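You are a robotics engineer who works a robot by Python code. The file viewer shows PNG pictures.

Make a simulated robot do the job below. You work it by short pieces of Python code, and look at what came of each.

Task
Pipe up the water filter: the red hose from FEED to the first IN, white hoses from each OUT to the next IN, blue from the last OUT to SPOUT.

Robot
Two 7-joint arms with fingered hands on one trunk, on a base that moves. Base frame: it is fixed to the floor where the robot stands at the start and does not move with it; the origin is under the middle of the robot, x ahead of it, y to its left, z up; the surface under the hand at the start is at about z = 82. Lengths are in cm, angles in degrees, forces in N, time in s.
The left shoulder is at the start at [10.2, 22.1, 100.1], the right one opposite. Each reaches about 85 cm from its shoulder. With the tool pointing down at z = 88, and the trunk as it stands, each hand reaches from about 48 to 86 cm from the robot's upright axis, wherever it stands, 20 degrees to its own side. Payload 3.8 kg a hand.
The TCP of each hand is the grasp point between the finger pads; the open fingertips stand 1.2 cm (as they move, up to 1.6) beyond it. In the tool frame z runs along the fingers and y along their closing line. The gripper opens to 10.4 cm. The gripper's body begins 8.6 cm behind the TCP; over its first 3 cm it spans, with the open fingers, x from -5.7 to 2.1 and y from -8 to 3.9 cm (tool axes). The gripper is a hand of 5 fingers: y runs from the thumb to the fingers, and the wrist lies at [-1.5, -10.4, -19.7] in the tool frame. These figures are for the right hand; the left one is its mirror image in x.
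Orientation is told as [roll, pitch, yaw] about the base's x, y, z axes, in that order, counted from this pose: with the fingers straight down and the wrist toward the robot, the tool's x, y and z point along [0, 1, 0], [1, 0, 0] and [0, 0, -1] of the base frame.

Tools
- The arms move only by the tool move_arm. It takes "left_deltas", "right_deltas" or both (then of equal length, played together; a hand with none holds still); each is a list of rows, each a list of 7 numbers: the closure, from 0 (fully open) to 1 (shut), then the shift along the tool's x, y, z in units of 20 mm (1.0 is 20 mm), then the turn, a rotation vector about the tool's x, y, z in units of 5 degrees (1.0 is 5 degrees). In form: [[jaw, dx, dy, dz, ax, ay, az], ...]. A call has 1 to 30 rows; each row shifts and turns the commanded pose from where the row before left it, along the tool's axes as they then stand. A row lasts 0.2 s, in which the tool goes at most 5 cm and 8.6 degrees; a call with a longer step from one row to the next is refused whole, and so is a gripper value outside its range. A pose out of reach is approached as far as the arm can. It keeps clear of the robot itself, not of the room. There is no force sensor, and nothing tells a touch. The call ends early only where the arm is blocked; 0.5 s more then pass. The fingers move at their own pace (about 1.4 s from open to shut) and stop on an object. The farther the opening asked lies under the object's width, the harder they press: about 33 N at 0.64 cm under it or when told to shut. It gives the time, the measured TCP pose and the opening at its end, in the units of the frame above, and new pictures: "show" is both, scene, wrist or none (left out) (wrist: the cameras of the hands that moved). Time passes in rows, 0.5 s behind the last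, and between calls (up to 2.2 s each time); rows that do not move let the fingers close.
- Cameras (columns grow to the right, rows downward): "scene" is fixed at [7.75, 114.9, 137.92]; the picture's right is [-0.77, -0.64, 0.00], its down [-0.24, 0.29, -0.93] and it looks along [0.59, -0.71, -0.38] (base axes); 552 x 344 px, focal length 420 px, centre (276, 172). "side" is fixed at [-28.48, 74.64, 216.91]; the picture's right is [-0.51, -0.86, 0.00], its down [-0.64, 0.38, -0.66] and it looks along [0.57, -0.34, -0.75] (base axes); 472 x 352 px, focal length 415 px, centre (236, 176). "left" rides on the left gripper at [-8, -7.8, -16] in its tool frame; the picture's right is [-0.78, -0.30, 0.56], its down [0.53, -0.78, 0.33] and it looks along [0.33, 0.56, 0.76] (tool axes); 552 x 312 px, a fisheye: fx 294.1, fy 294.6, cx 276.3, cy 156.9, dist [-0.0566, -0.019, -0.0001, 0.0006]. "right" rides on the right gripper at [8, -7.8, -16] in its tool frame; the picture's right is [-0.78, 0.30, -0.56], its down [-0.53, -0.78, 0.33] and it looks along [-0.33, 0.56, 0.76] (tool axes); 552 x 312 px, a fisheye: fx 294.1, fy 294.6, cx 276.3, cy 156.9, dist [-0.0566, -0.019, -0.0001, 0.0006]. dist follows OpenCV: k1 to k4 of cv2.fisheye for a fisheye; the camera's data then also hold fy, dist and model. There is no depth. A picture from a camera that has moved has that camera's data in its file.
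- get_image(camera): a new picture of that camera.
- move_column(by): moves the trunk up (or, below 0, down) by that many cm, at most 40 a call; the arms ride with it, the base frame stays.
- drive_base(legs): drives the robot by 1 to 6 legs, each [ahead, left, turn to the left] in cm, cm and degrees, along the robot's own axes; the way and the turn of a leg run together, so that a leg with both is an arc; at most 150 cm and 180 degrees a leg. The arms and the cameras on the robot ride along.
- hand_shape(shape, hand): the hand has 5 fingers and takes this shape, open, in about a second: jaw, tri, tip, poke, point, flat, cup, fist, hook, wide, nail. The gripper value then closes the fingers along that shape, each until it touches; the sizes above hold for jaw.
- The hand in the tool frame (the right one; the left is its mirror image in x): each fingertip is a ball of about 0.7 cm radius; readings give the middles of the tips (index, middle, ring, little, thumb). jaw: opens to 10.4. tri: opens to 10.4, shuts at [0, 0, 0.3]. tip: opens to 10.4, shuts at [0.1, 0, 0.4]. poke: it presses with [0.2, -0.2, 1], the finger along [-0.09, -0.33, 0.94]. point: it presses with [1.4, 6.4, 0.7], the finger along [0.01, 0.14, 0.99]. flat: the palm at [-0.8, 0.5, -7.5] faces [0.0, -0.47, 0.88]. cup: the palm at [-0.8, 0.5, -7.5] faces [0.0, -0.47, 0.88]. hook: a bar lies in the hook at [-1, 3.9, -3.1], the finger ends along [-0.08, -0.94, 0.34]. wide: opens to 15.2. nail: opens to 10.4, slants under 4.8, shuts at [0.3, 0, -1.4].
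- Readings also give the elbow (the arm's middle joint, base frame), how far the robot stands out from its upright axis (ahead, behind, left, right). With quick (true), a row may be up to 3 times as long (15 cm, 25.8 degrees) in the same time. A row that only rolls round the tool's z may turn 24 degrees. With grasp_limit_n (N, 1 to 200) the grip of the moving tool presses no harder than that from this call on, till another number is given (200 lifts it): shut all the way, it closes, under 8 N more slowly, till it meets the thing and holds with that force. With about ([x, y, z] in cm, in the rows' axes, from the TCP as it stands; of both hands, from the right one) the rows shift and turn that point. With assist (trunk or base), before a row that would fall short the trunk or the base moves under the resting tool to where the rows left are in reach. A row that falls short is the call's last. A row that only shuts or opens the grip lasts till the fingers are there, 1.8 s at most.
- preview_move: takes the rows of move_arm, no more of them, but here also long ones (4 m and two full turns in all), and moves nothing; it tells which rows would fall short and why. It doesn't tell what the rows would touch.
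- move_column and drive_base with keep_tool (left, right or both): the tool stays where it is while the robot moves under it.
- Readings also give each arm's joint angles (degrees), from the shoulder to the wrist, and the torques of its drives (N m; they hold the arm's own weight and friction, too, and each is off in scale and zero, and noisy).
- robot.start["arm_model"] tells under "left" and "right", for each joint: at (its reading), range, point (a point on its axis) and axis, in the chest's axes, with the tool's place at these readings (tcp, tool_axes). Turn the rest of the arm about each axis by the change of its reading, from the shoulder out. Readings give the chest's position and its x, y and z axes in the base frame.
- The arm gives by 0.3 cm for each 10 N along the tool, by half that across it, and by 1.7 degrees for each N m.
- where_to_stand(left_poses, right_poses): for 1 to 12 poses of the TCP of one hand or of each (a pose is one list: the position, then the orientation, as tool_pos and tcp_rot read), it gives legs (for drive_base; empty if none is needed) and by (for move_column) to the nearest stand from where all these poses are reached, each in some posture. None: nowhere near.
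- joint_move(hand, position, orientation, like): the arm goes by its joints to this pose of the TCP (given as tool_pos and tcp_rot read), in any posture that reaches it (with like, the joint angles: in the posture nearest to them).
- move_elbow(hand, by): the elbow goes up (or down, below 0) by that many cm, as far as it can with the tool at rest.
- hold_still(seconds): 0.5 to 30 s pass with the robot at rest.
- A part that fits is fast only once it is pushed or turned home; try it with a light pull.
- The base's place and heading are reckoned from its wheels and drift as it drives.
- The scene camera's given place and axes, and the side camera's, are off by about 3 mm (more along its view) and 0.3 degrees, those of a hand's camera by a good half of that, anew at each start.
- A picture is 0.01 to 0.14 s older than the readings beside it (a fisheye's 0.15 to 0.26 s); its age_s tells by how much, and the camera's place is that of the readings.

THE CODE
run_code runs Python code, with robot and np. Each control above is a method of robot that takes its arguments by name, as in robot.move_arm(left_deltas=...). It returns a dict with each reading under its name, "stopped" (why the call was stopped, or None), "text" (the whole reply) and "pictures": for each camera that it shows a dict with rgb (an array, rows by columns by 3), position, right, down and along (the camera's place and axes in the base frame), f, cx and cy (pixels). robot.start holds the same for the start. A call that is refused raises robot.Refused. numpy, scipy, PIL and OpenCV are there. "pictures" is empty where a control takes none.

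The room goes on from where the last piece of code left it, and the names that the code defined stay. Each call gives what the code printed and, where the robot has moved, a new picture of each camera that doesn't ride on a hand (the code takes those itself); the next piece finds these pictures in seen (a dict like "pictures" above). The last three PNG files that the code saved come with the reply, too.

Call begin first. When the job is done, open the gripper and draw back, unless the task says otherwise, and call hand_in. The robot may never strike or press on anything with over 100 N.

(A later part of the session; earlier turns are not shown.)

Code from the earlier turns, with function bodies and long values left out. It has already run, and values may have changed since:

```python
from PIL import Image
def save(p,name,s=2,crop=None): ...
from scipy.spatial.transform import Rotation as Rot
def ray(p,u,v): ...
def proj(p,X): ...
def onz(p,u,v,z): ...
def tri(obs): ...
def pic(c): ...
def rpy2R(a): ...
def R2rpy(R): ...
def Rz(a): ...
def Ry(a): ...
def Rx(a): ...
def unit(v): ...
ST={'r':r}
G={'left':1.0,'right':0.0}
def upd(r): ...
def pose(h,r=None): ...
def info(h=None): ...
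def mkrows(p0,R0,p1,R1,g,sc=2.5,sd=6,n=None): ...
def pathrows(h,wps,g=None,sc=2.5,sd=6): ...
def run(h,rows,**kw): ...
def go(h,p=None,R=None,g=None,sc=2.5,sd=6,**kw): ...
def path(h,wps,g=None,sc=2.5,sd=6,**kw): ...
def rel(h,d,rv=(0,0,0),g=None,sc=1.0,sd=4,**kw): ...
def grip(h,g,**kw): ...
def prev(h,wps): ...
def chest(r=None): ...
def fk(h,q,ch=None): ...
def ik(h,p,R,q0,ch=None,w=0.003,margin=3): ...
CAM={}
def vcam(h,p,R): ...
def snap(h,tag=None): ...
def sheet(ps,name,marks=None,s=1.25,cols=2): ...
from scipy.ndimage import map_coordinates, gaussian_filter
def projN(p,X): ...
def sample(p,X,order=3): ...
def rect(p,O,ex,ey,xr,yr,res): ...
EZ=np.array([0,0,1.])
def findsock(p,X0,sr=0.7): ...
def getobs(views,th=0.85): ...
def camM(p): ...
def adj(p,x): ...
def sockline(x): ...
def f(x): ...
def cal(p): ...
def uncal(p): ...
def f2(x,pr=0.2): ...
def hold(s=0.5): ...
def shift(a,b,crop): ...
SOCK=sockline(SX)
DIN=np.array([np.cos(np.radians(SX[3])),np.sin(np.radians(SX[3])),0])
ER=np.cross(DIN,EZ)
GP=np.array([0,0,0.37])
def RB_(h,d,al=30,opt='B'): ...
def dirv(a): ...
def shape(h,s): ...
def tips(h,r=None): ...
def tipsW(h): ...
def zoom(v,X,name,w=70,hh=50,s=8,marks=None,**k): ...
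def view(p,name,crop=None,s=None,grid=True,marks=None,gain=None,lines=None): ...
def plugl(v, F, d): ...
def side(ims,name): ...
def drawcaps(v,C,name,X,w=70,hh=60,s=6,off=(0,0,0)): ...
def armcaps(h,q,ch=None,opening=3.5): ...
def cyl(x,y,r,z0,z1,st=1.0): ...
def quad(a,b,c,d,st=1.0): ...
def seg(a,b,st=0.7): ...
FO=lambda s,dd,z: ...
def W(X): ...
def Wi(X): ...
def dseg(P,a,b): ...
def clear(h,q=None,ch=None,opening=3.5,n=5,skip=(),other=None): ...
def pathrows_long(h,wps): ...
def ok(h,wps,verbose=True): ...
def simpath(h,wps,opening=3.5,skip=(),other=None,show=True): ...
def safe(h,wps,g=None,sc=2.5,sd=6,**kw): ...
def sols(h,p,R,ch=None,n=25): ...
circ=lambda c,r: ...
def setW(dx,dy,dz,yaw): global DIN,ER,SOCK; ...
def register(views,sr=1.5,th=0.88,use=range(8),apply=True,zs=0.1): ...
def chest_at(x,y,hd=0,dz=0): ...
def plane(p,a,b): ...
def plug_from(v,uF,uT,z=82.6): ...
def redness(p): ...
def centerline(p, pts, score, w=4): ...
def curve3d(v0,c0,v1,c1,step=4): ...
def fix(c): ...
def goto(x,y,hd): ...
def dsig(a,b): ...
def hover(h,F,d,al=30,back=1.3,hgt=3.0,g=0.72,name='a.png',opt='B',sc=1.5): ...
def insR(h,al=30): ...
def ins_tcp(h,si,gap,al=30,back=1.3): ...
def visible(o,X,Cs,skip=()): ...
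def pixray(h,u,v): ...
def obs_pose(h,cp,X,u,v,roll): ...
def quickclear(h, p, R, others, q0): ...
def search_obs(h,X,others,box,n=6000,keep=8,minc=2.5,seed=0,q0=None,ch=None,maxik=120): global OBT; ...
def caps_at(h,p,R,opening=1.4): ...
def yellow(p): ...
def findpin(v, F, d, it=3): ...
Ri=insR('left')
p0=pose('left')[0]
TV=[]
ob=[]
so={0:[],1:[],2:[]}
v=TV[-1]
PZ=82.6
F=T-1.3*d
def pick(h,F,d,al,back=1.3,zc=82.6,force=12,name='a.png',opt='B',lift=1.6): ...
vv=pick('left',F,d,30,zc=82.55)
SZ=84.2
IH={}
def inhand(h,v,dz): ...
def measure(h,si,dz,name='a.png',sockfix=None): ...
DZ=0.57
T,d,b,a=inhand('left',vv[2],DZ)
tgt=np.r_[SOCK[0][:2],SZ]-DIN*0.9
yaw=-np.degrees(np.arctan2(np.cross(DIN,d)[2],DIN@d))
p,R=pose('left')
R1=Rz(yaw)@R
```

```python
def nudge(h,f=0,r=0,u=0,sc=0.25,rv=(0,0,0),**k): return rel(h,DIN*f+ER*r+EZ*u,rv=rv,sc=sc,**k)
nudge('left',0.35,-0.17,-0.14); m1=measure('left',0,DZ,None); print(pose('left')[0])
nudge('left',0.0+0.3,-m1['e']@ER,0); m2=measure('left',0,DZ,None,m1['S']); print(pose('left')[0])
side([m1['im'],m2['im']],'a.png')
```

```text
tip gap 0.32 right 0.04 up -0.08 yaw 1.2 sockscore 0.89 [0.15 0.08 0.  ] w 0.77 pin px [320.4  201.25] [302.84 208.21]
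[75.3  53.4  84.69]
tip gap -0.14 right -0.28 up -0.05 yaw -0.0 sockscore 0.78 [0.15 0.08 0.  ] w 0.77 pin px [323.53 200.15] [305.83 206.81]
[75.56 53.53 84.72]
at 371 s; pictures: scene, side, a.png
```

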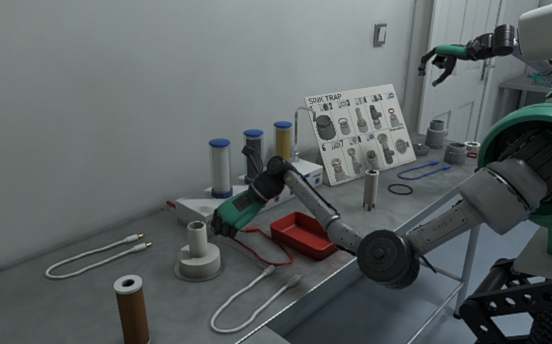

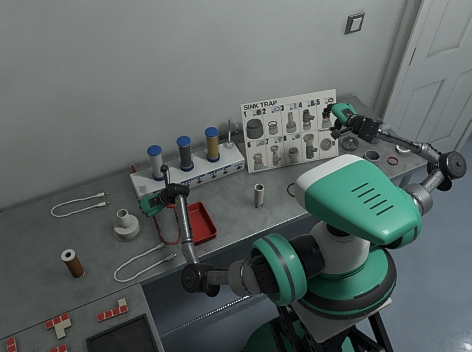

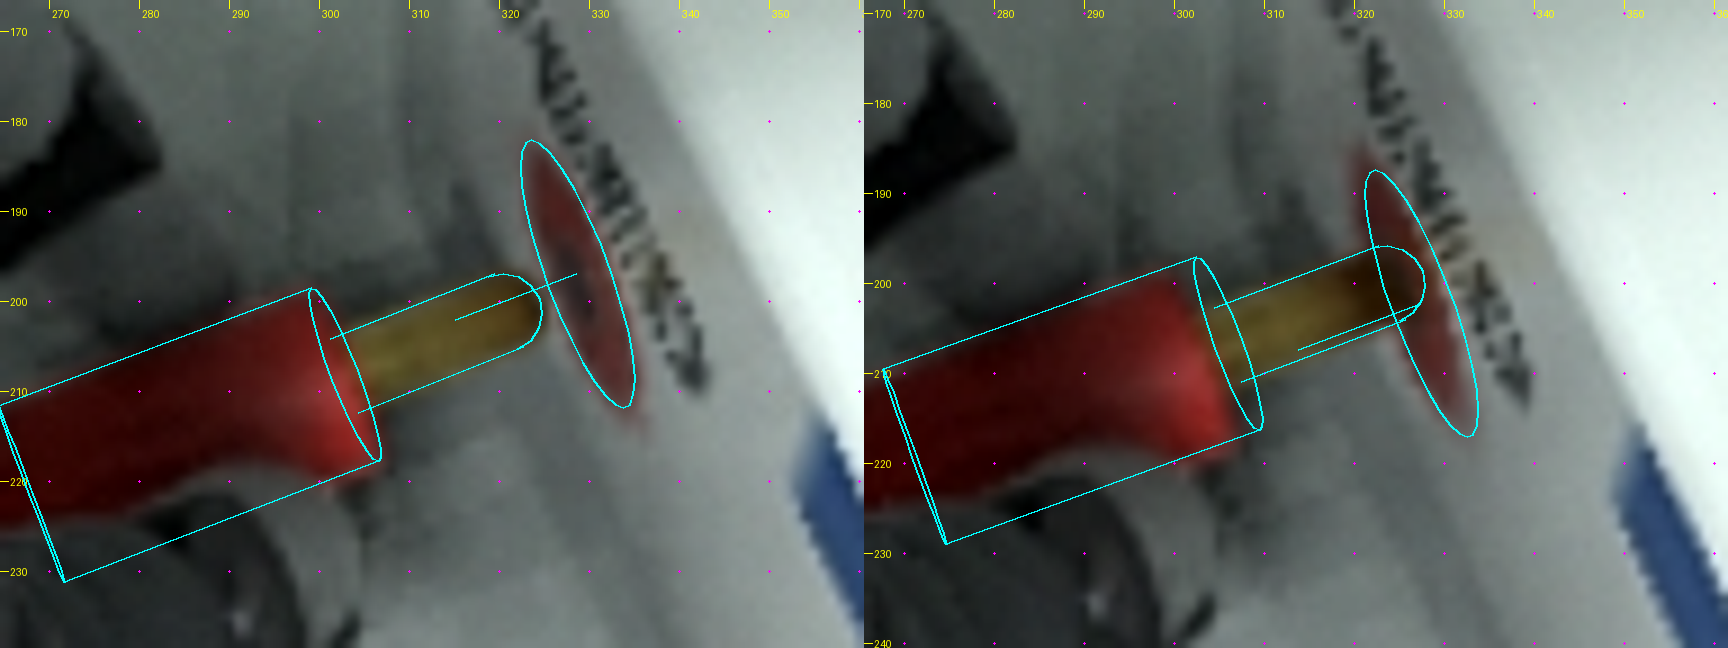

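```python
def crop(h,v=None,s=5.5):
    v=v or cal(snap(h)); c=(305,207) if h=='left' else (247,207)
    return zoom(v,c,None,42,34,s,gain=1)
def grid(ims,name,cols=3):
    w,h=ims[0].size; rows=(len(ims)+cols-1)//cols; im=Image.new('RGB',(w*min(cols,len(ims)),h*rows))
    for i,k in enumerate(ims): im.paste(k,(i%cols*w,i//cols*h))
    im.save(name)
def push(h,steps,name='a.png'):
    ims=[]
    for f in steps:
        nudge(h,*np.atleast_1d(f),sc=0.2); hold(0.5); r=ST['r']; ims.append(crop(h))
        p=pose(h)[0]; print(f,'along',round(p@DIN,2),'right',round(p@ER,2),'z',p[2],'w',r[h+'_width'],tips(h)[[0,4]].ravel(),r[h+'_joint torques'])
    grid(ims,name); return ims
print(round(pose('left')[0]@DIN,2),ST['r']['left_joint torques']); push('left',[0.3,0.3,0.3]);
```

```text
71.02 [13.6, 5.38, 5.26, 5.59, -0.76, 0.38, 0.02]
0.3 along 71.29 right -59.38 z 84.77 w 1.01 [-0.12  1.09  0.43 -0.08 -1.42  0.31] [13.67, 5.76, 5.4, 5.39, -0.84, 0.36, 0.01]
0.3 along 71.49 right -59.39 z 84.69 w 0.78 [-0.16  1.06  0.39 -0.03 -1.26  0.34] [14.82, 4.97, 5.34, 5.89, -0.84, 0.98, 0.13]
0.3 along 71.69 right -59.37 z 84.8 w 0.78 [-0.16  1.06  0.39 -0.03 -1.26  0.34] [15.14, 4.95, 5.41, 5.86, -0.89, 1.31, 0.18]
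at 375 s; pictures: scene, side, a.png
```

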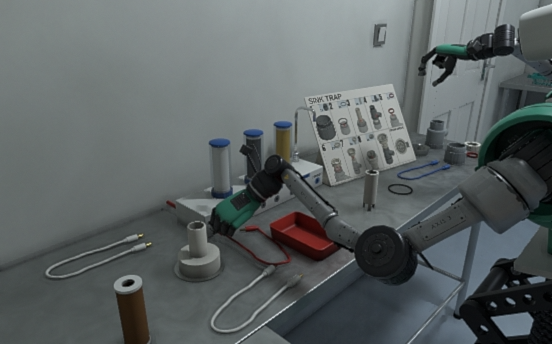

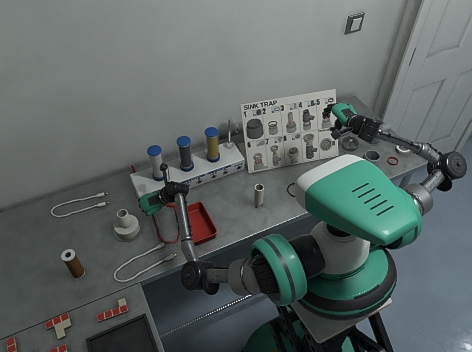

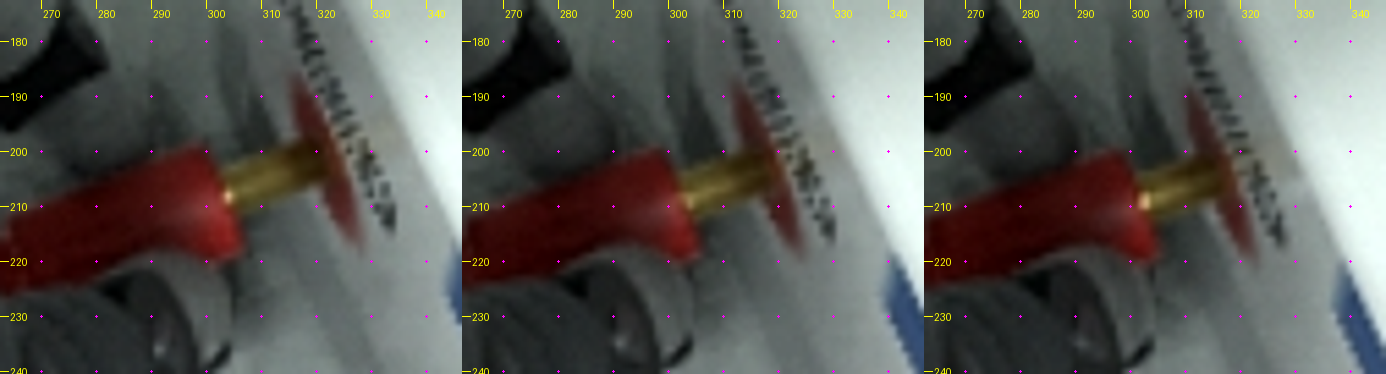

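```python
push('left',[0.3,0.3,0.3]);
```

```text
0.3 along 72.01 right -59.3 z 84.81 w 0.75 [-0.16  1.06  0.39 -0.03 -1.26  0.34] [15.32, 4.76, 5.26, 5.28, -0.96, 1.02, 0.13]
0.3 along 72.19 right -59.34 z 84.85 w 0.8 [-0.16  1.06  0.39  0.01 -1.29  0.33] [15.71, 4.47, 5.24, 5.86, -0.85, 1.86, 0.25]
0.3 along 72.33 right -59.46 z 84.98 w 0.81 [-0.16  1.06  0.39  0.01 -1.29  0.33] [16.59, 4.03, 5.18, 6.08, -0.9, 2.3, 0.32]
at 379 s; pictures: scene, side, a.png
```

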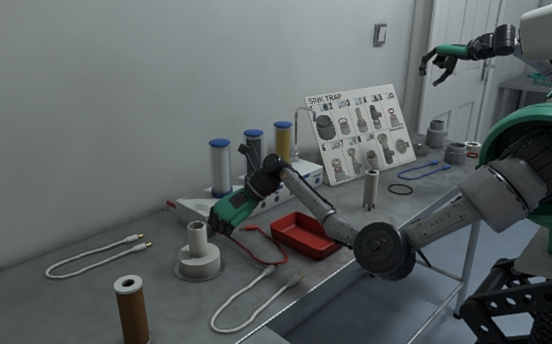

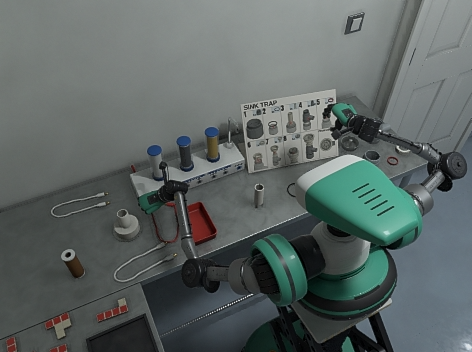

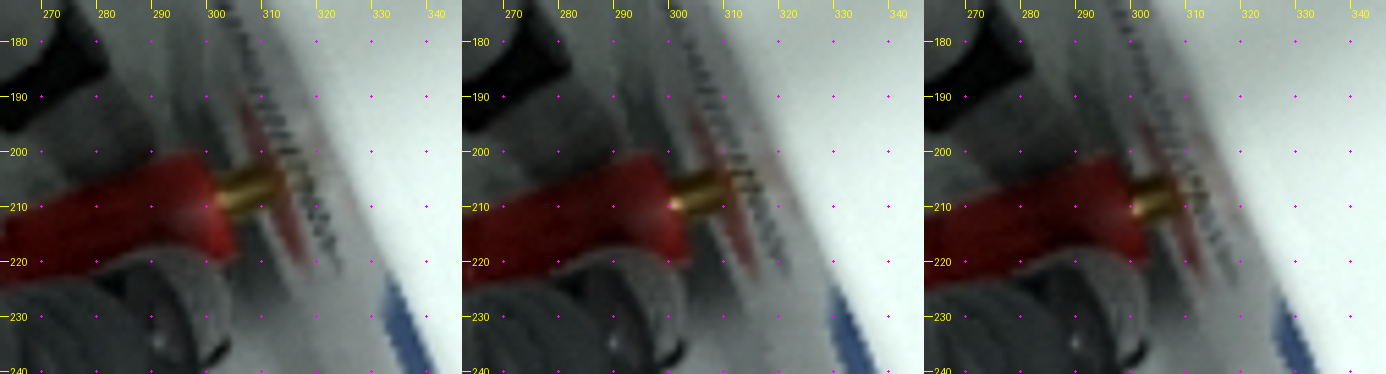

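```python
grip('left',1.0,grasp_limit_n=17); push('left',[(0.25,0,-0.15),(0.25,0,-0.08),(0.25,0,-0.05)]);
```

```text
(0.25, 0, -0.15) along 72.58 right -59.34 z 85.06 w 0.81 [-0.4   0.87  0.44 -0.04 -1.27  0.28] [13.81, 3.28, 4.17, 4.64, -0.28, 1.5, 0.07]
(0.25, 0, -0.08) along 72.62 right -59.36 z 85.09 w 0.78 [-0.4   0.87  0.44  0.12 -1.32  0.36] [14.05, 2.75, 3.97, 5.0, -0.26, 2.14, 0.13]
(0.25, 0, -0.05) along 72.85 right -59.51 z 84.97 w 0.73 [-0.42  0.8   0.42  0.12 -1.32  0.36] [15.38, 2.74, 4.08, 4.93, -0.45, 3.05, 0.28]
at 383 s; pictures: scene, side, a.png
```

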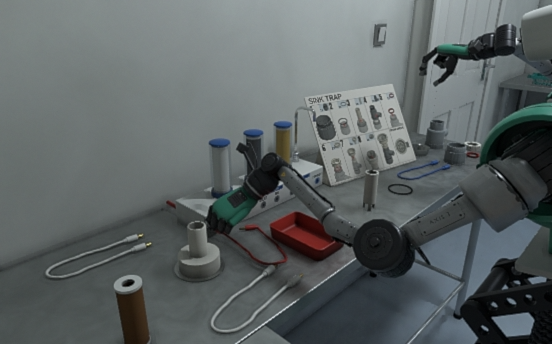

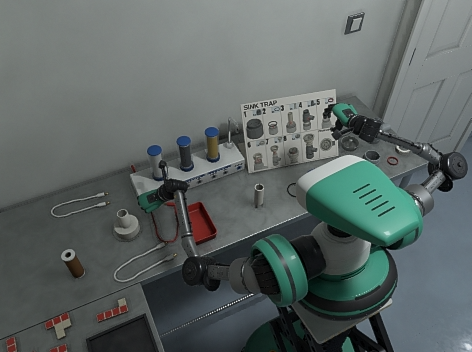

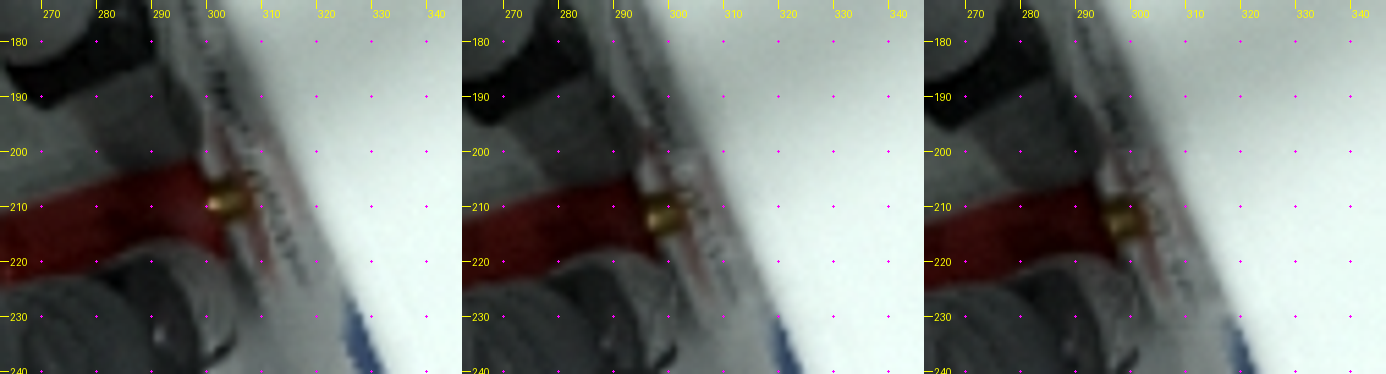

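```python
nudge('left',-0.5,0,0); grip('left',0.74); hold(); i1=crop('left')
nudge('left',-1.5,0,2.5,sc=1); hold(); va=cal(snap('left')); i2=crop('left',va)
R2=Rot.from_rotvec(DIN*np.radians(38)).as_matrix()@RB_('left',DIN,20)
print(R2rpy(R2)); wps=[((72,50,93),Ri),((72,56,92),R2)]; simpath('left',wps,opening=2.6)
grid([i1,i2],'a.png'); zoom(fix('scene'),SOCK[0],'b.png',30,25,14,gain=1)
```

```text
[-20.   -38.    85.39]
[72. 50. 93.] q [  48.   36.  -22.   96.    1. -103.  106.] err 0.0 [(3.7, 'idx2', 'box'), (3.7, 'th2', 'box'), (6.3, 'idx1', 'box'), (7.9, 'th2', 'tray')]
[72. 56. 92.] q [  53.   39.  -43.   86.  -24. -104.  100.] err 0.0 [(4.3, 'idx2', 'fit'), (5.8, 'idx1', 'fit'), (6.1, 'curl', 'fit'), (6.2, 'th2', 'box')]
at 388 s; pictures: scene, side, a.png, b.png
```

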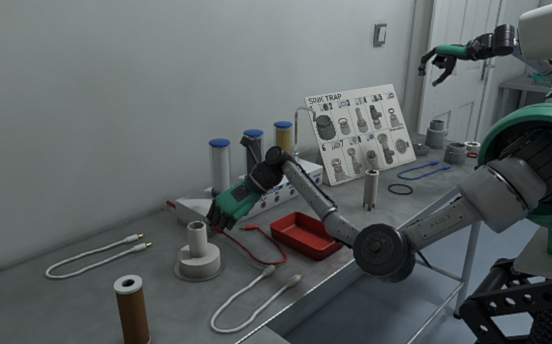

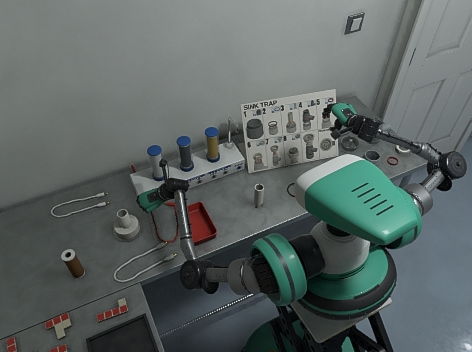

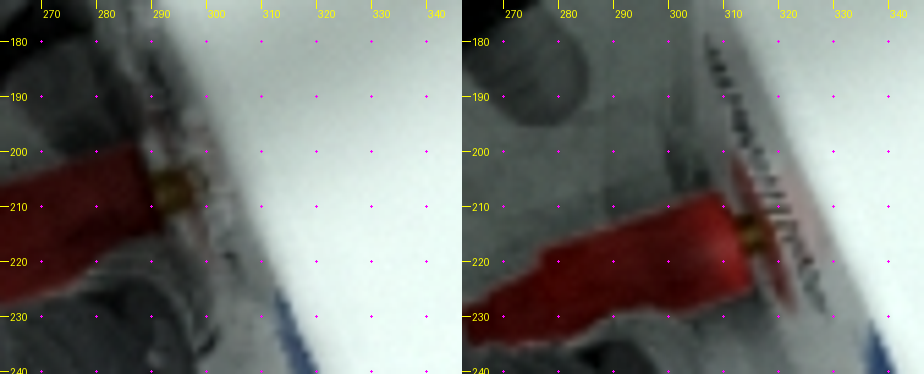

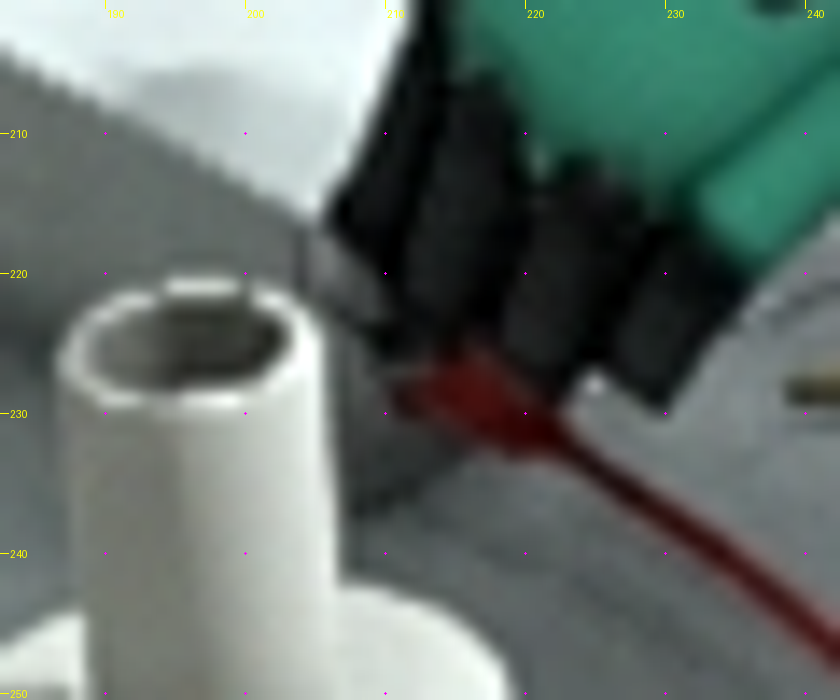

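```python
R3=Rot.from_rotvec(DIN*np.radians(28)).as_matrix()@Ri
print((R3@CAM['left'][0]))
wps=[((73.5,52,90),Ri),((73.5,49,89.5),R3)]; simpath('left',wps,opening=2.6); safe('left',wps,sc=1.5); hold(); vb=cal(snap('left'))
Fh=np.r_[SOCK[0][:2],SZ]+[0.15,0.1,0]
ims=[zoom(k,Fh-DIN*1.5,None,42,34,8,gain=1,lines=plugl(k,Fh-DIN*0.4,DIN)) for k in (va,vb)]+[zoom(k,Fh-DIN*1.5,None,42,34,8,gain=1) for k in (va,vb)]; grid(ims,'a.png',2)
```

```text
[ -2.34 -15.12  12.08]
[73.5 52.  90. ] q [ 47.  36. -21.  91.   1. -96. 107.] err 0.0 [(4.1, 'th2', 'box'), (4.2, 'idx2', 'box'), (5.9, 'idx1', 'fit')]
[73.5 49.  89.5] q [  50.   33.  -41.   88.  -24. -100.  109.] err 0.0 [(3.6, 'th2', 'box'), (4.2, 'idx2', 'box'), (4.8, 'th1', 'tray')]
at 390 s; pictures: scene, side, a.png
```

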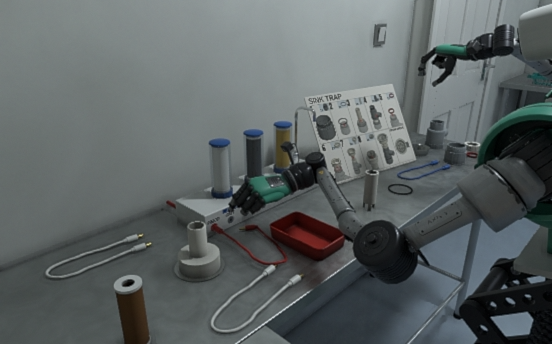

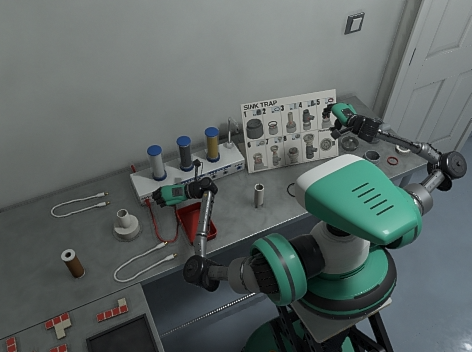

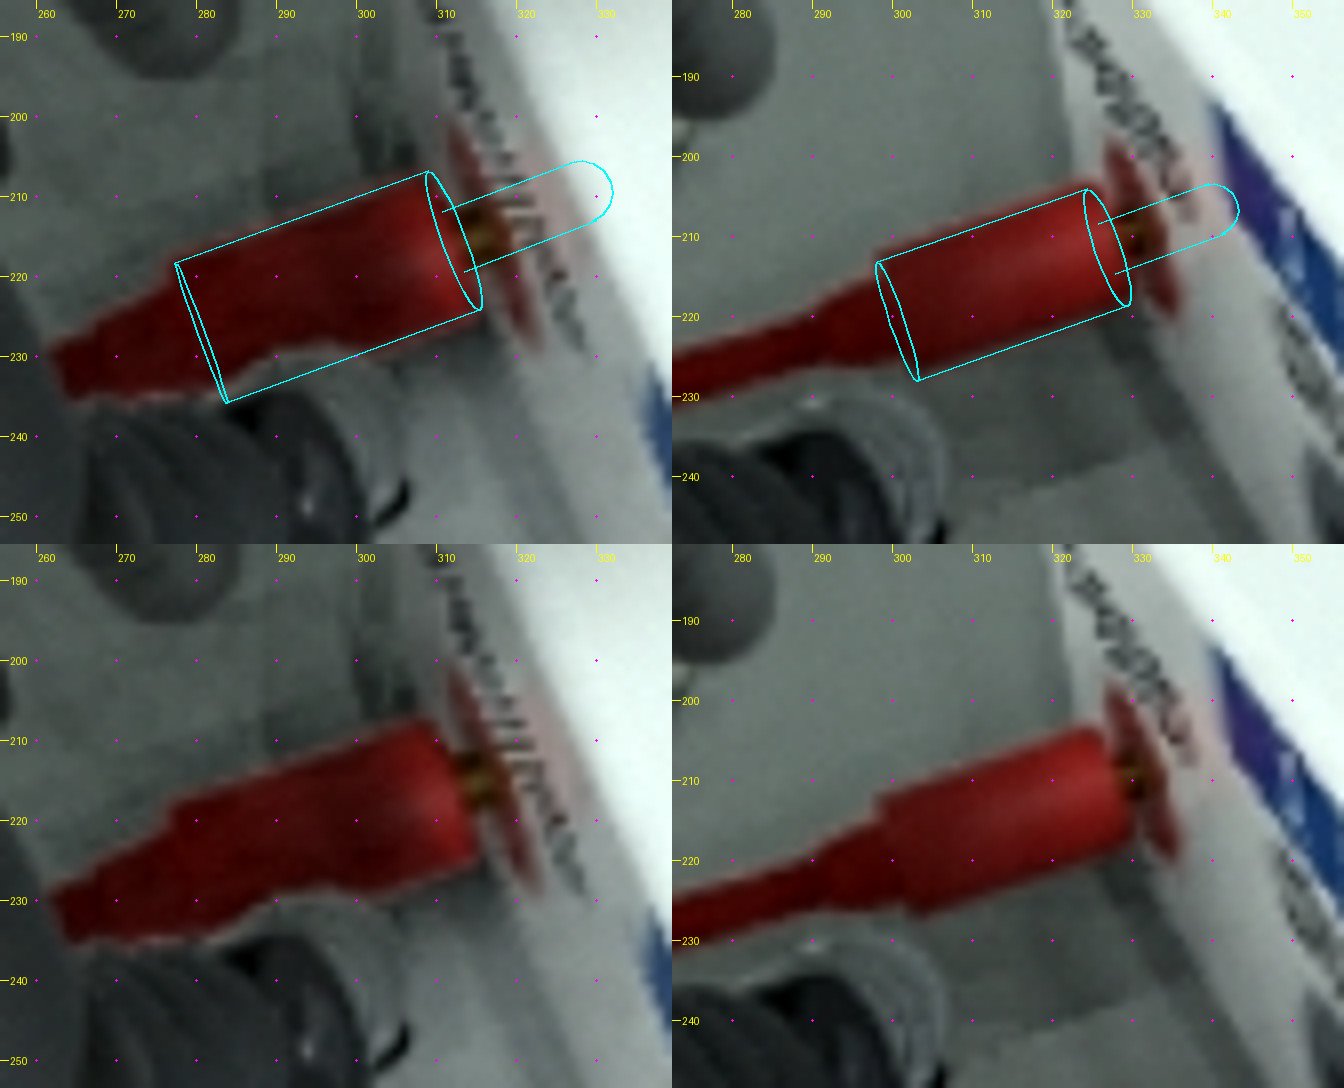

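```python
def regrip(h,Fb,back,dz=0.0,force=15,al=30,g=0.74):
    R=RB_(h,DIN,al); tgt=Fb-DIN*back+EZ*dz-R@GP
    if G[h]!=g: grip(h,g)
    safe(h,[(tgt+[0,0,4],R)],sc=1.5); go(h,tgt+[0,0,0.8],R,sc=1); hold(); rel(h,tgt-pose(h)[0],sc=0.3); hold(); i1=crop(h); print(pose(h)[0]-tgt,clear(h,opening=2.6,n=3))
    grip(h,1.0,grasp_limit_n=force); hold(); i2=crop(h); r=ST['r']; print('w',r[h+'_width'],tips(h)[[0,4]].ravel(),round(pose(h)[0]@DIN,2),pose(h)[0][2],r[h+'_joint torques'])
    return [i1,i2]
ims=regrip('left',Fh-DIN*0.42,3.1,-0.05,18); grid(ims,'b.png'); push('left',[0.3,0.3,0.3]);
```

```text
[-0.13  0.11  0.01] [(2.6, 'curl', 'fit'), (2.6, 'th2', 'box'), (2.7, 'idx1', 'fit')]
w 0.29 [-0.1   0.9   0.48 -0.03 -1.15  0.33] 70.24 84.47 [13.94, 5.42, 5.32, 6.02, -0.75, 0.63, 0.05]
0.3 along 70.41 right -59.5 z 84.22 w 0.08 [-0.05  0.75  0.52  0.04 -1.03  0.3 ] [16.38, 4.13, 5.62, 6.54, -0.92, 1.81, 0.21]
0.3 along 70.43 right -59.35 z 84.41 w 0.07 [-0.05  0.75  0.52  0.07 -0.99  0.25] [17.43, 4.51, 5.82, 6.95, -1.05, 2.71, 0.33]
0.3 along 70.74 right -59.49 z 84.44 w 0.07 [-0.05  0.75  0.52  0.07 -0.99  0.25] [17.54, 3.51, 5.57, 7.17, -0.89, 2.7, 0.31]
at 401 s; pictures: scene, side, b.png, a.png
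```

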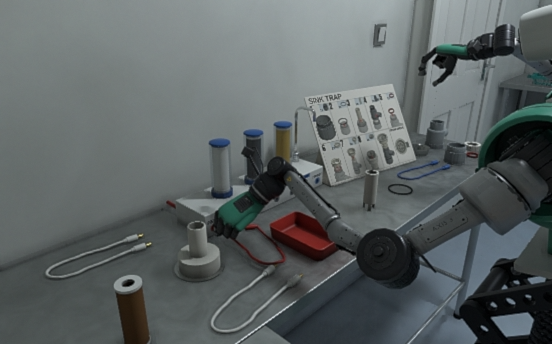

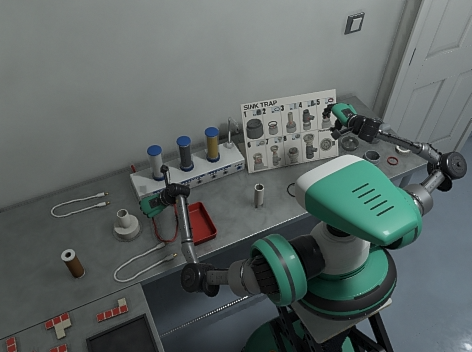

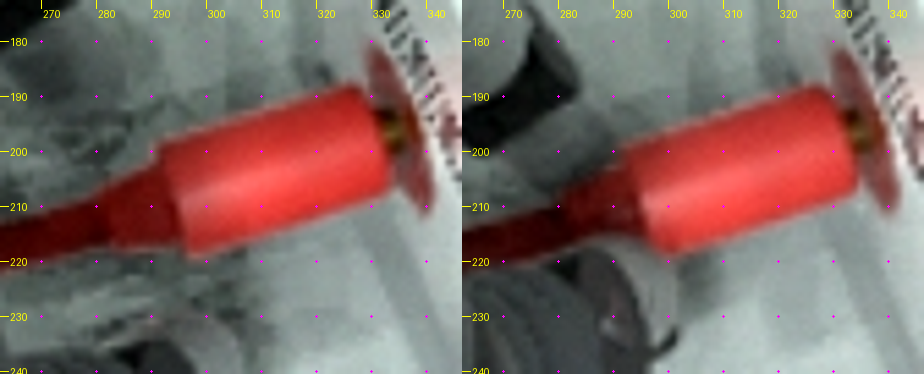

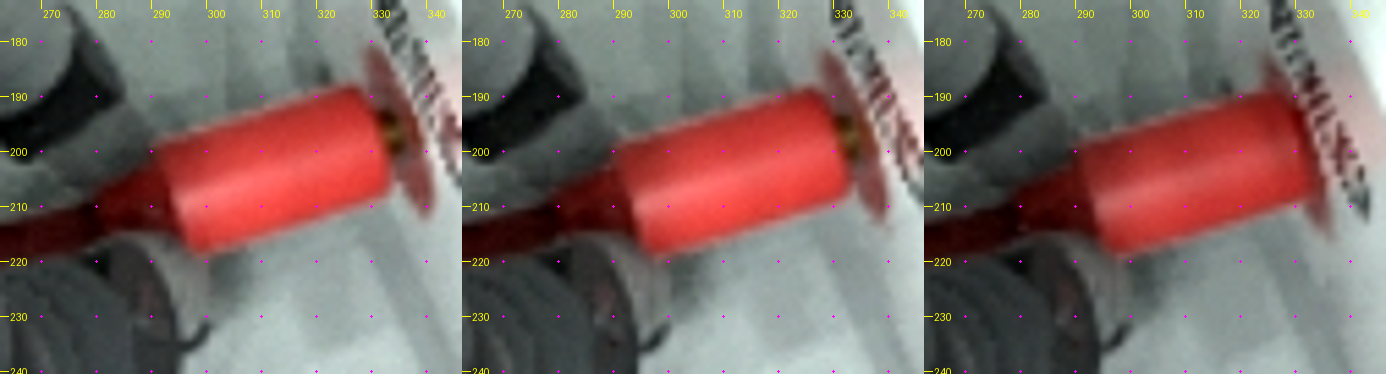

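```python
push('left',[0.25,0.25,0.2]);
```

```text
0.25 along 70.96 right -59.44 z 84.44 w 0.07 [-0.05  0.75  0.52  0.12 -1.03  0.24] [18.94, 3.57, 5.91, 7.63, -1.1, 3.52, 0.45]
0.25 along 71.02 right -59.56 z 84.39 w 0.07 [-0.05  0.75  0.52  0.12 -1.03  0.24] [21.01, 2.81, 6.09, 8.61, -1.17, 4.71, 0.6]
0.2 along 71.06 right -59.58 z 84.34 w 0.07 [-0.05  0.75  0.52  0.28 -1.    0.27] [21.69, 2.09, 6.05, 8.78, -1.17, 5.26, 0.66]
at 404 s; pictures: scene, side, a.png
```

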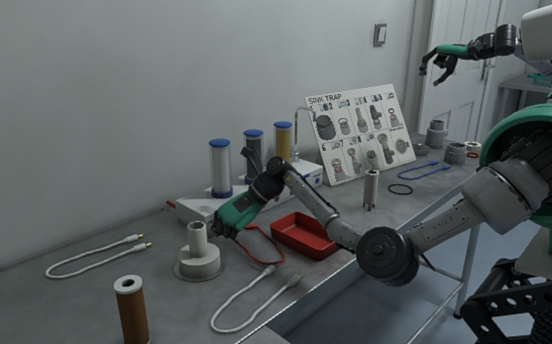

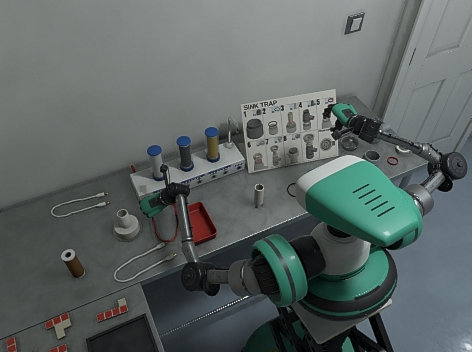

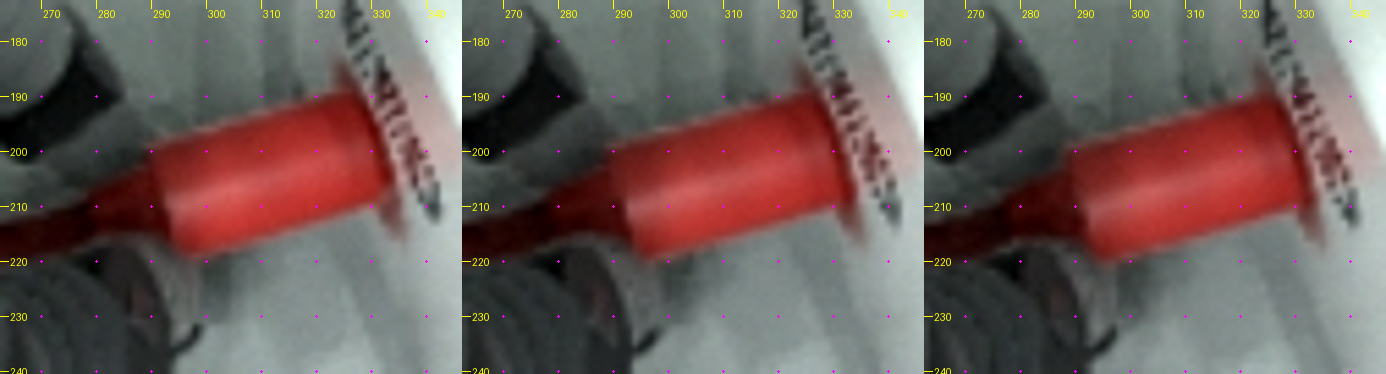

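```python
ims=push('left',[-0.6,-0.4,-0.25])
nudge('left',0.15); grip('left',0.76); nudge('left',0,0,2.5,sc=1); hold(); ims.append(crop('left')); nudge('left',1.8,0,0.5,sc=1); hold(); ims.append(crop('left')); grid(ims,'a.png')
safe('left',[((70,50,97),RB_('left',dirv(-20),25))]); hold(); v=cal(snap('left')); view(v,'b.png',None,2.5)
```

```text
-0.6 along 70.88 right -59.48 z 84.38 w 0.05 [-0.05  0.75  0.52  0.24 -1.03  0.34] [18.62, 2.6, 5.57, 7.73, -0.8, 3.12, 0.33]
-0.4 along 70.73 right -59.52 z 84.26 w 0.05 [-0.14  0.69  0.42  0.24 -1.03  0.34] [16.72, 3.99, 5.63, 7.17, -0.85, 1.74, 0.13]
-0.25 along 70.72 right -59.35 z 84.38 w 0.05 [-0.14  0.69  0.42  0.24 -1.03  0.34] [14.64, 5.15, 5.36, 6.35, -0.71, 0.66, 0.0]
at 414 s; pictures: scene, side, a.png, b.png
```

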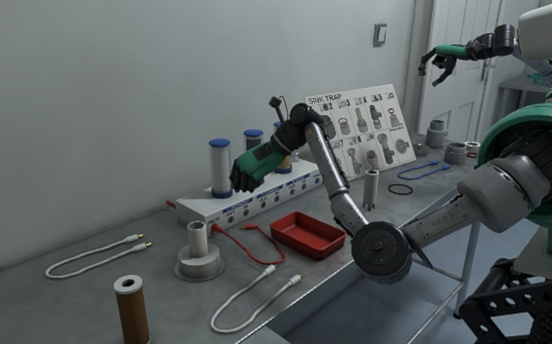

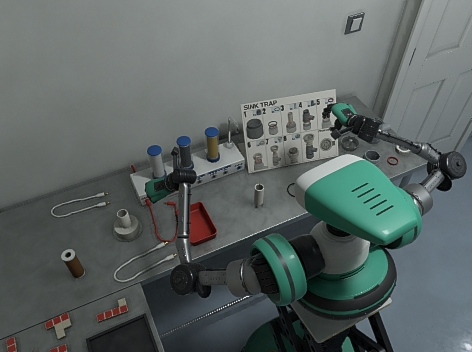

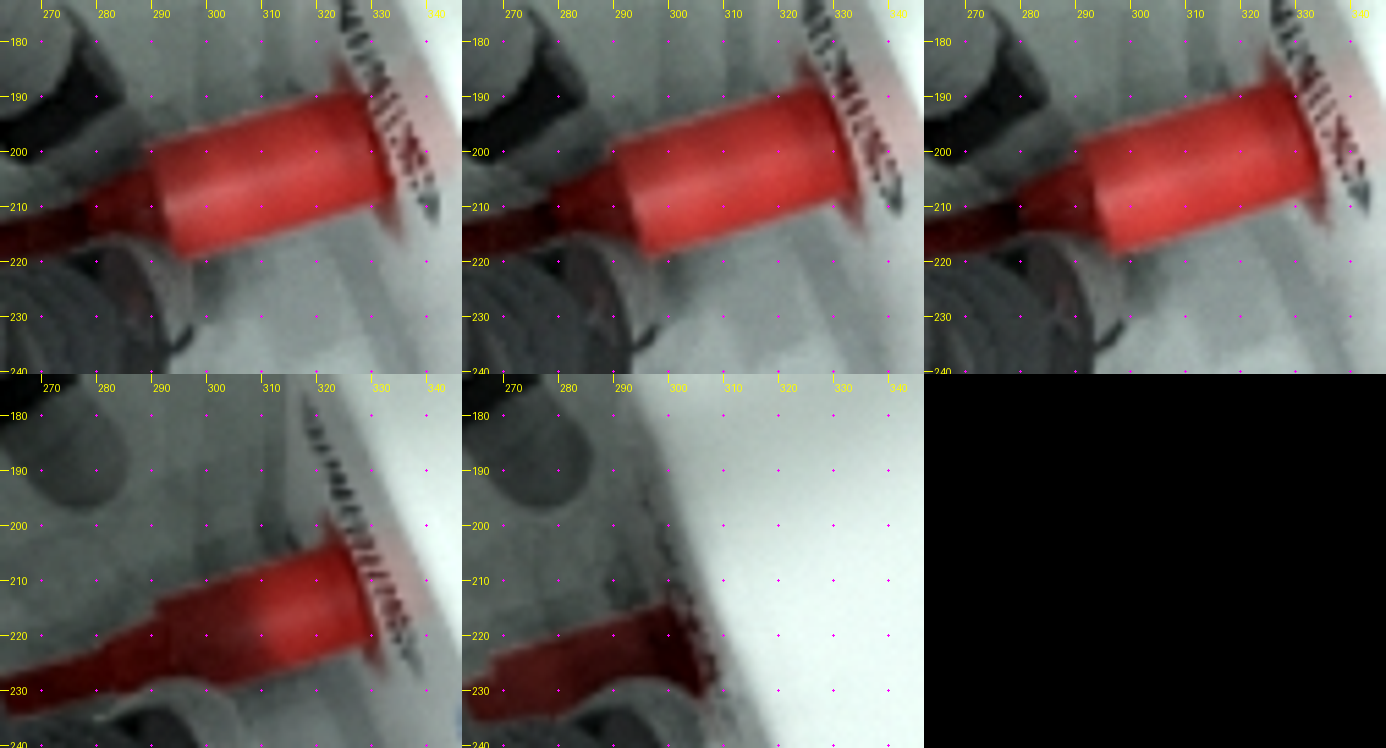

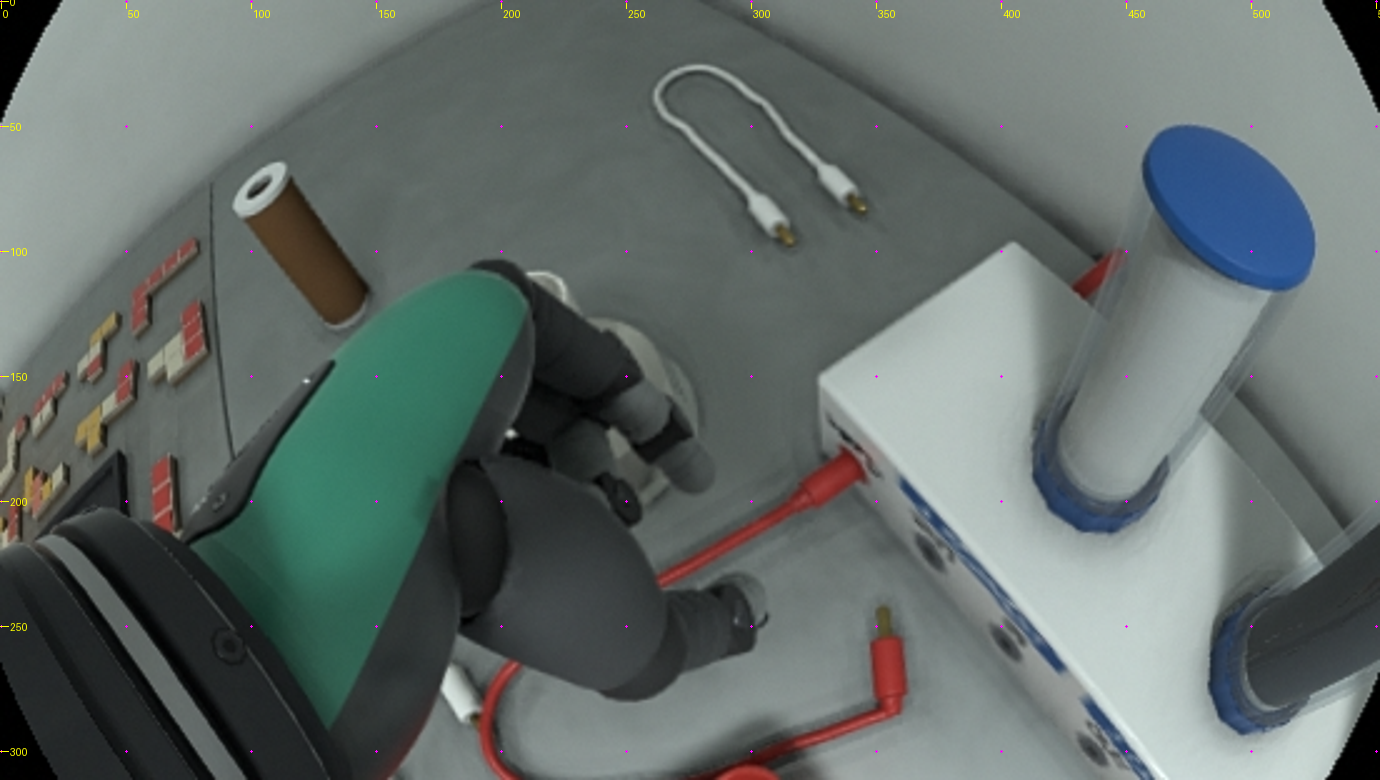

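```python
F=onz(v,353.8,254.5,PZ); B=onz(v,355.5,278,PZ); d=dsig(F,B); print(F,B,np.degrees(np.arctan2(d[1],d[0])))
q0=np.array(ST['r']['left_joint angles'])
for opt,al in (('B',30),('B',25),('B',20),('A',0),('A',15)):
    R=RB_('left',d,al,opt); q,e=ik('left',F-1.3*d-R@GP,R,q0); print(opt,al,q.round(),round(e,1),clear('left',q,opening=2.6,n=5))
    ok('left',[(F-1.3*d-R@GP+[0,0,3],R),(F-1.3*d-R@GP,R)])
```

```text
[74.42 46.33 82.6 ] [72.78 44.18 82.6 ] 52.69837578142354
B 30 [  82.    1.  -35.   13.   -7. -106.  160.] 0.2 [(-0.1, 'curl', 'tray'), (-0.0, 'palm2', 'tray'), (0.3, 'th1', 'box'), (1.2, 'th2', 'box'), (1.3, 'idx1', 'tray')]
B 25 [  83.    1.  -29.   12.  -10. -105.  156.] 0.5 [(-0.2, 'curl', 'tray'), (0.4, 'th1', 'box'), (0.5, 'palm2', 'tray'), (0.6, 'cam', 'hous'), (1.3, 'th2', 'box')]
left hand would fall short: row 2 (row 2: the arm is stretched; short by 2.8 cm and 0.0 degrees; the last pose is in reach with the trunk moved by -10.0 cm; with assist the robot looks for a place from which the rows are in reach)
B 20 [  84.    1.  -22.   11.  -13. -105.  152.] 0.9 [(-0.6, 'cam', 'hous'), (-0.3, 'curl', 'tray'), (0.6, 'th1', 'box'), (1.0, 'palm2', 'tray'), (1.0, 'strut', 'hous')]
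left hand would fall short: row 1, 2 (row 1: the arm is stretched; short by 0.5 cm and 3.0 degrees; the last pose is in reach with the trunk moved by -15.0 cm; with assist the robot looks for a place from which the rows are in reach)
A 0 [ 52.  34. -14.  68.  57. -75. -35.] 0.0 [(-1.1, 'curl', 'box'), (0.2, 'idx1', 'box'), (0.3, 'palm2', 'box'), (0.5, 'idx2', 'box'), (2.1, 'palm2', 'hous')]
A 15 [ 48.  44. -26.  82.  52. -64. -26.] 0.0 [(-0.4, 'curl', 'box'), (0.7, 'idx1', 'box'), (1.0, 'idx2', 'box'), (1.2, 'th1', 'tray'), (1.4, 'palm2', 'box')]
at 414 s; pictures: scene, side
```

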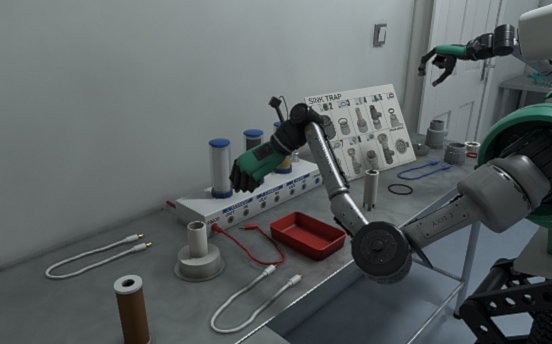

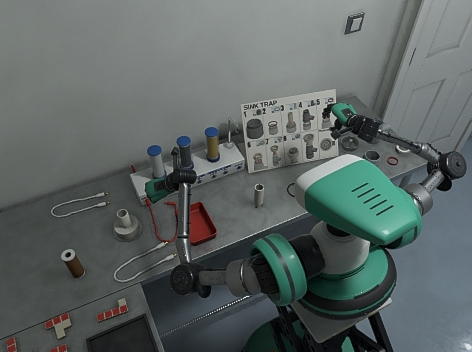

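```python
J=F-3.5*d; print(J)
Rn=RB_('left',dirv(-18),22); grip('left',0.97,grasp_limit_n=6); print(tips('left')[[0,4]])
def cpt(th,r=3.1,o=1.5): return np.r_[(J+r*dirv(th)+o*dirv(th+90))[:2],82.85]-Rn@np.array([0,-0.55,0.35])
wps=[(cpt(68)+[0,0,3],Rn),(cpt(68),Rn),(cpt(50),Rn),(cpt(35),Rn),(cpt(20),Rn)]
simpath('left',wps+[(cpt(0),Rn)],opening=0)
safe('left',wps[:1],sc=1.5); safe('left',wps[1:2],sc=0.7); hold(); v1=cal(snap('left'))
safe('left',wps[2:],sc=0.3); hold(); v2=cal(snap('left'))
side([zoom(k,(305,230),None,65,60,5,gain=1) for k in (v1,v2)],'a.png')
```

```text
[72.3  43.55 82.6 ]
[[-0.1   0.76  0.34]
 [-0.05 -0.79  0.21]]
[72.12 47.55 86.17] q [ 45.  37. -26.  93.   7. -94.  98.] err 0.0 [(3.4, 'th2', 'tray'), (3.6, 'th1', 'tray'), (4.4, 'curl2', 'tray'), (5.7, 'idx2', 'box')]
[72.12 47.55 83.17] q [ 43.  37. -27.  91.   6. -91. 100.] err 0.0 [(1.3, 'th1', 'tray'), (2.1, 'curl2', 'tray'), (2.1, 'th2', 'tray')]
[73.19 47.45 83.17] q [ 45.  35. -27.  88.   6. -90.  99.] err 0.0 [(2.2, 'th1', 'tray'), (2.3, 'curl2', 'tray'), (2.6, 'curl', 'table')]
[74.03 47.12 83.17] q [ 46.  34. -28.  86.   5. -89.  99.] err 0.0 [(2.3, 'curl2', 'tray'), (2.6, 'curl', 'table'), (2.9, 'idx2', 'box')]
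[74.75 46.58 83.17] q [ 48.  33. -29.  84.   5. -89.  99.] err 0.0 [(2.2, 'idx2', 'box'), (2.3, 'curl2', 'tray'), (2.4, 'th2', 'box')]
[75.45 45.61 83.17] q [ 50.  31. -30.  82.   4. -89.  99.] err 0.0 [(1.4, 'idx2', 'box'), (1.6, 'th2', 'box'), (1.7, 'idx1', 'box')]
at 422 s; pictures: scene, side, a.png
```

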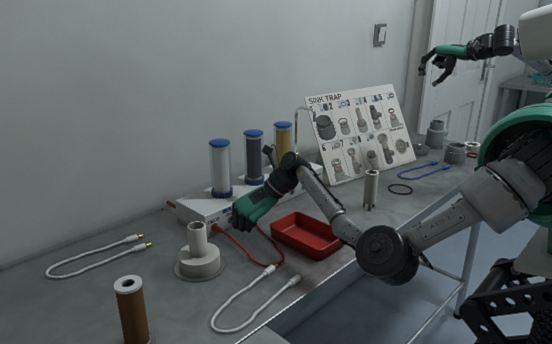

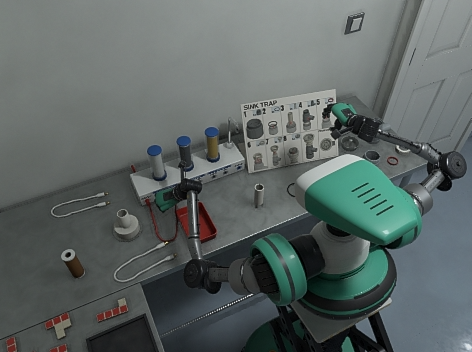

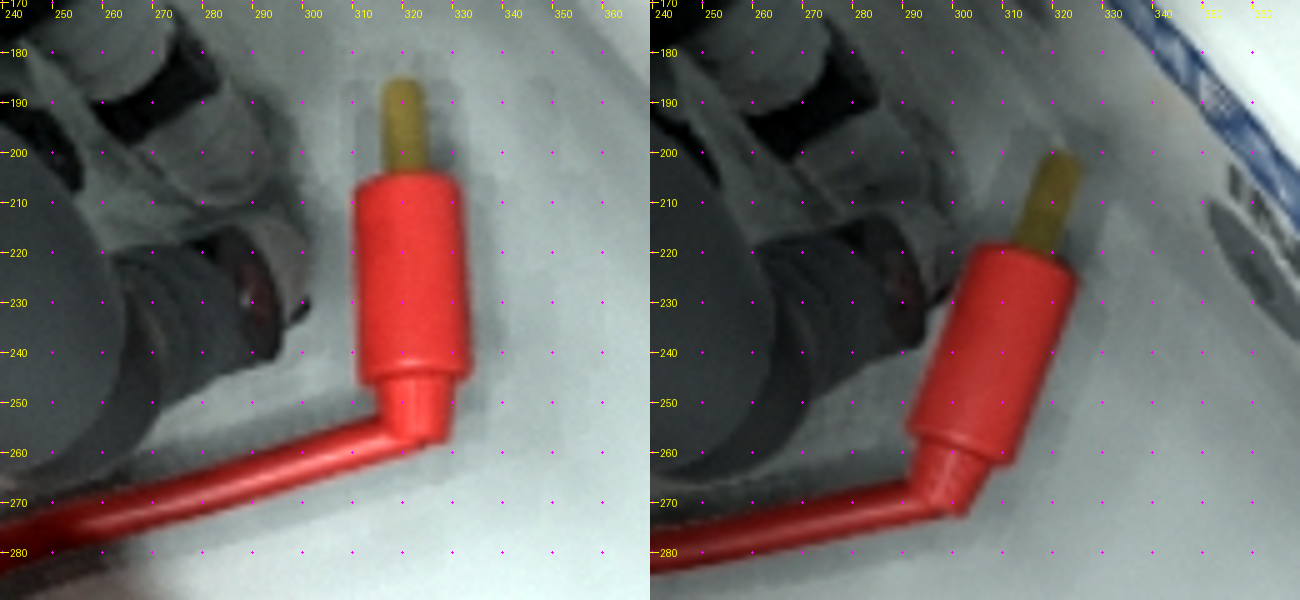

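```python
F=onz(v2,314.5,222,PZ); B=onz(v2,302,258,PZ); d=dsig(F,B); print(F,np.degrees(np.arctan2(d[1],d[0])),F-3.5*d); J=F-3.5*d
safe('left',[(cpt(12,3.0,1.45),Rn),(cpt(0,3.0,1.45),Rn),(cpt(-8,3.0,1.45),Rn)],sc=0.3); hold(); v1=cal(snap('left'))
rel('left',[0,0.5,0],sc=0.3); rel('left',[-0.7,0,3.5],sc=1); hold(1); v2=cal(snap('left'))
side([zoom(k,(305,230),None,65,60,5,gain=1) for k in (v1,v2)],'a.png')
```

```text
[75.9  44.92 82.6 ] 33.417769318222135 [72.98 42.99 82.6 ]
at 428 s; pictures: scene, side, a.png
```

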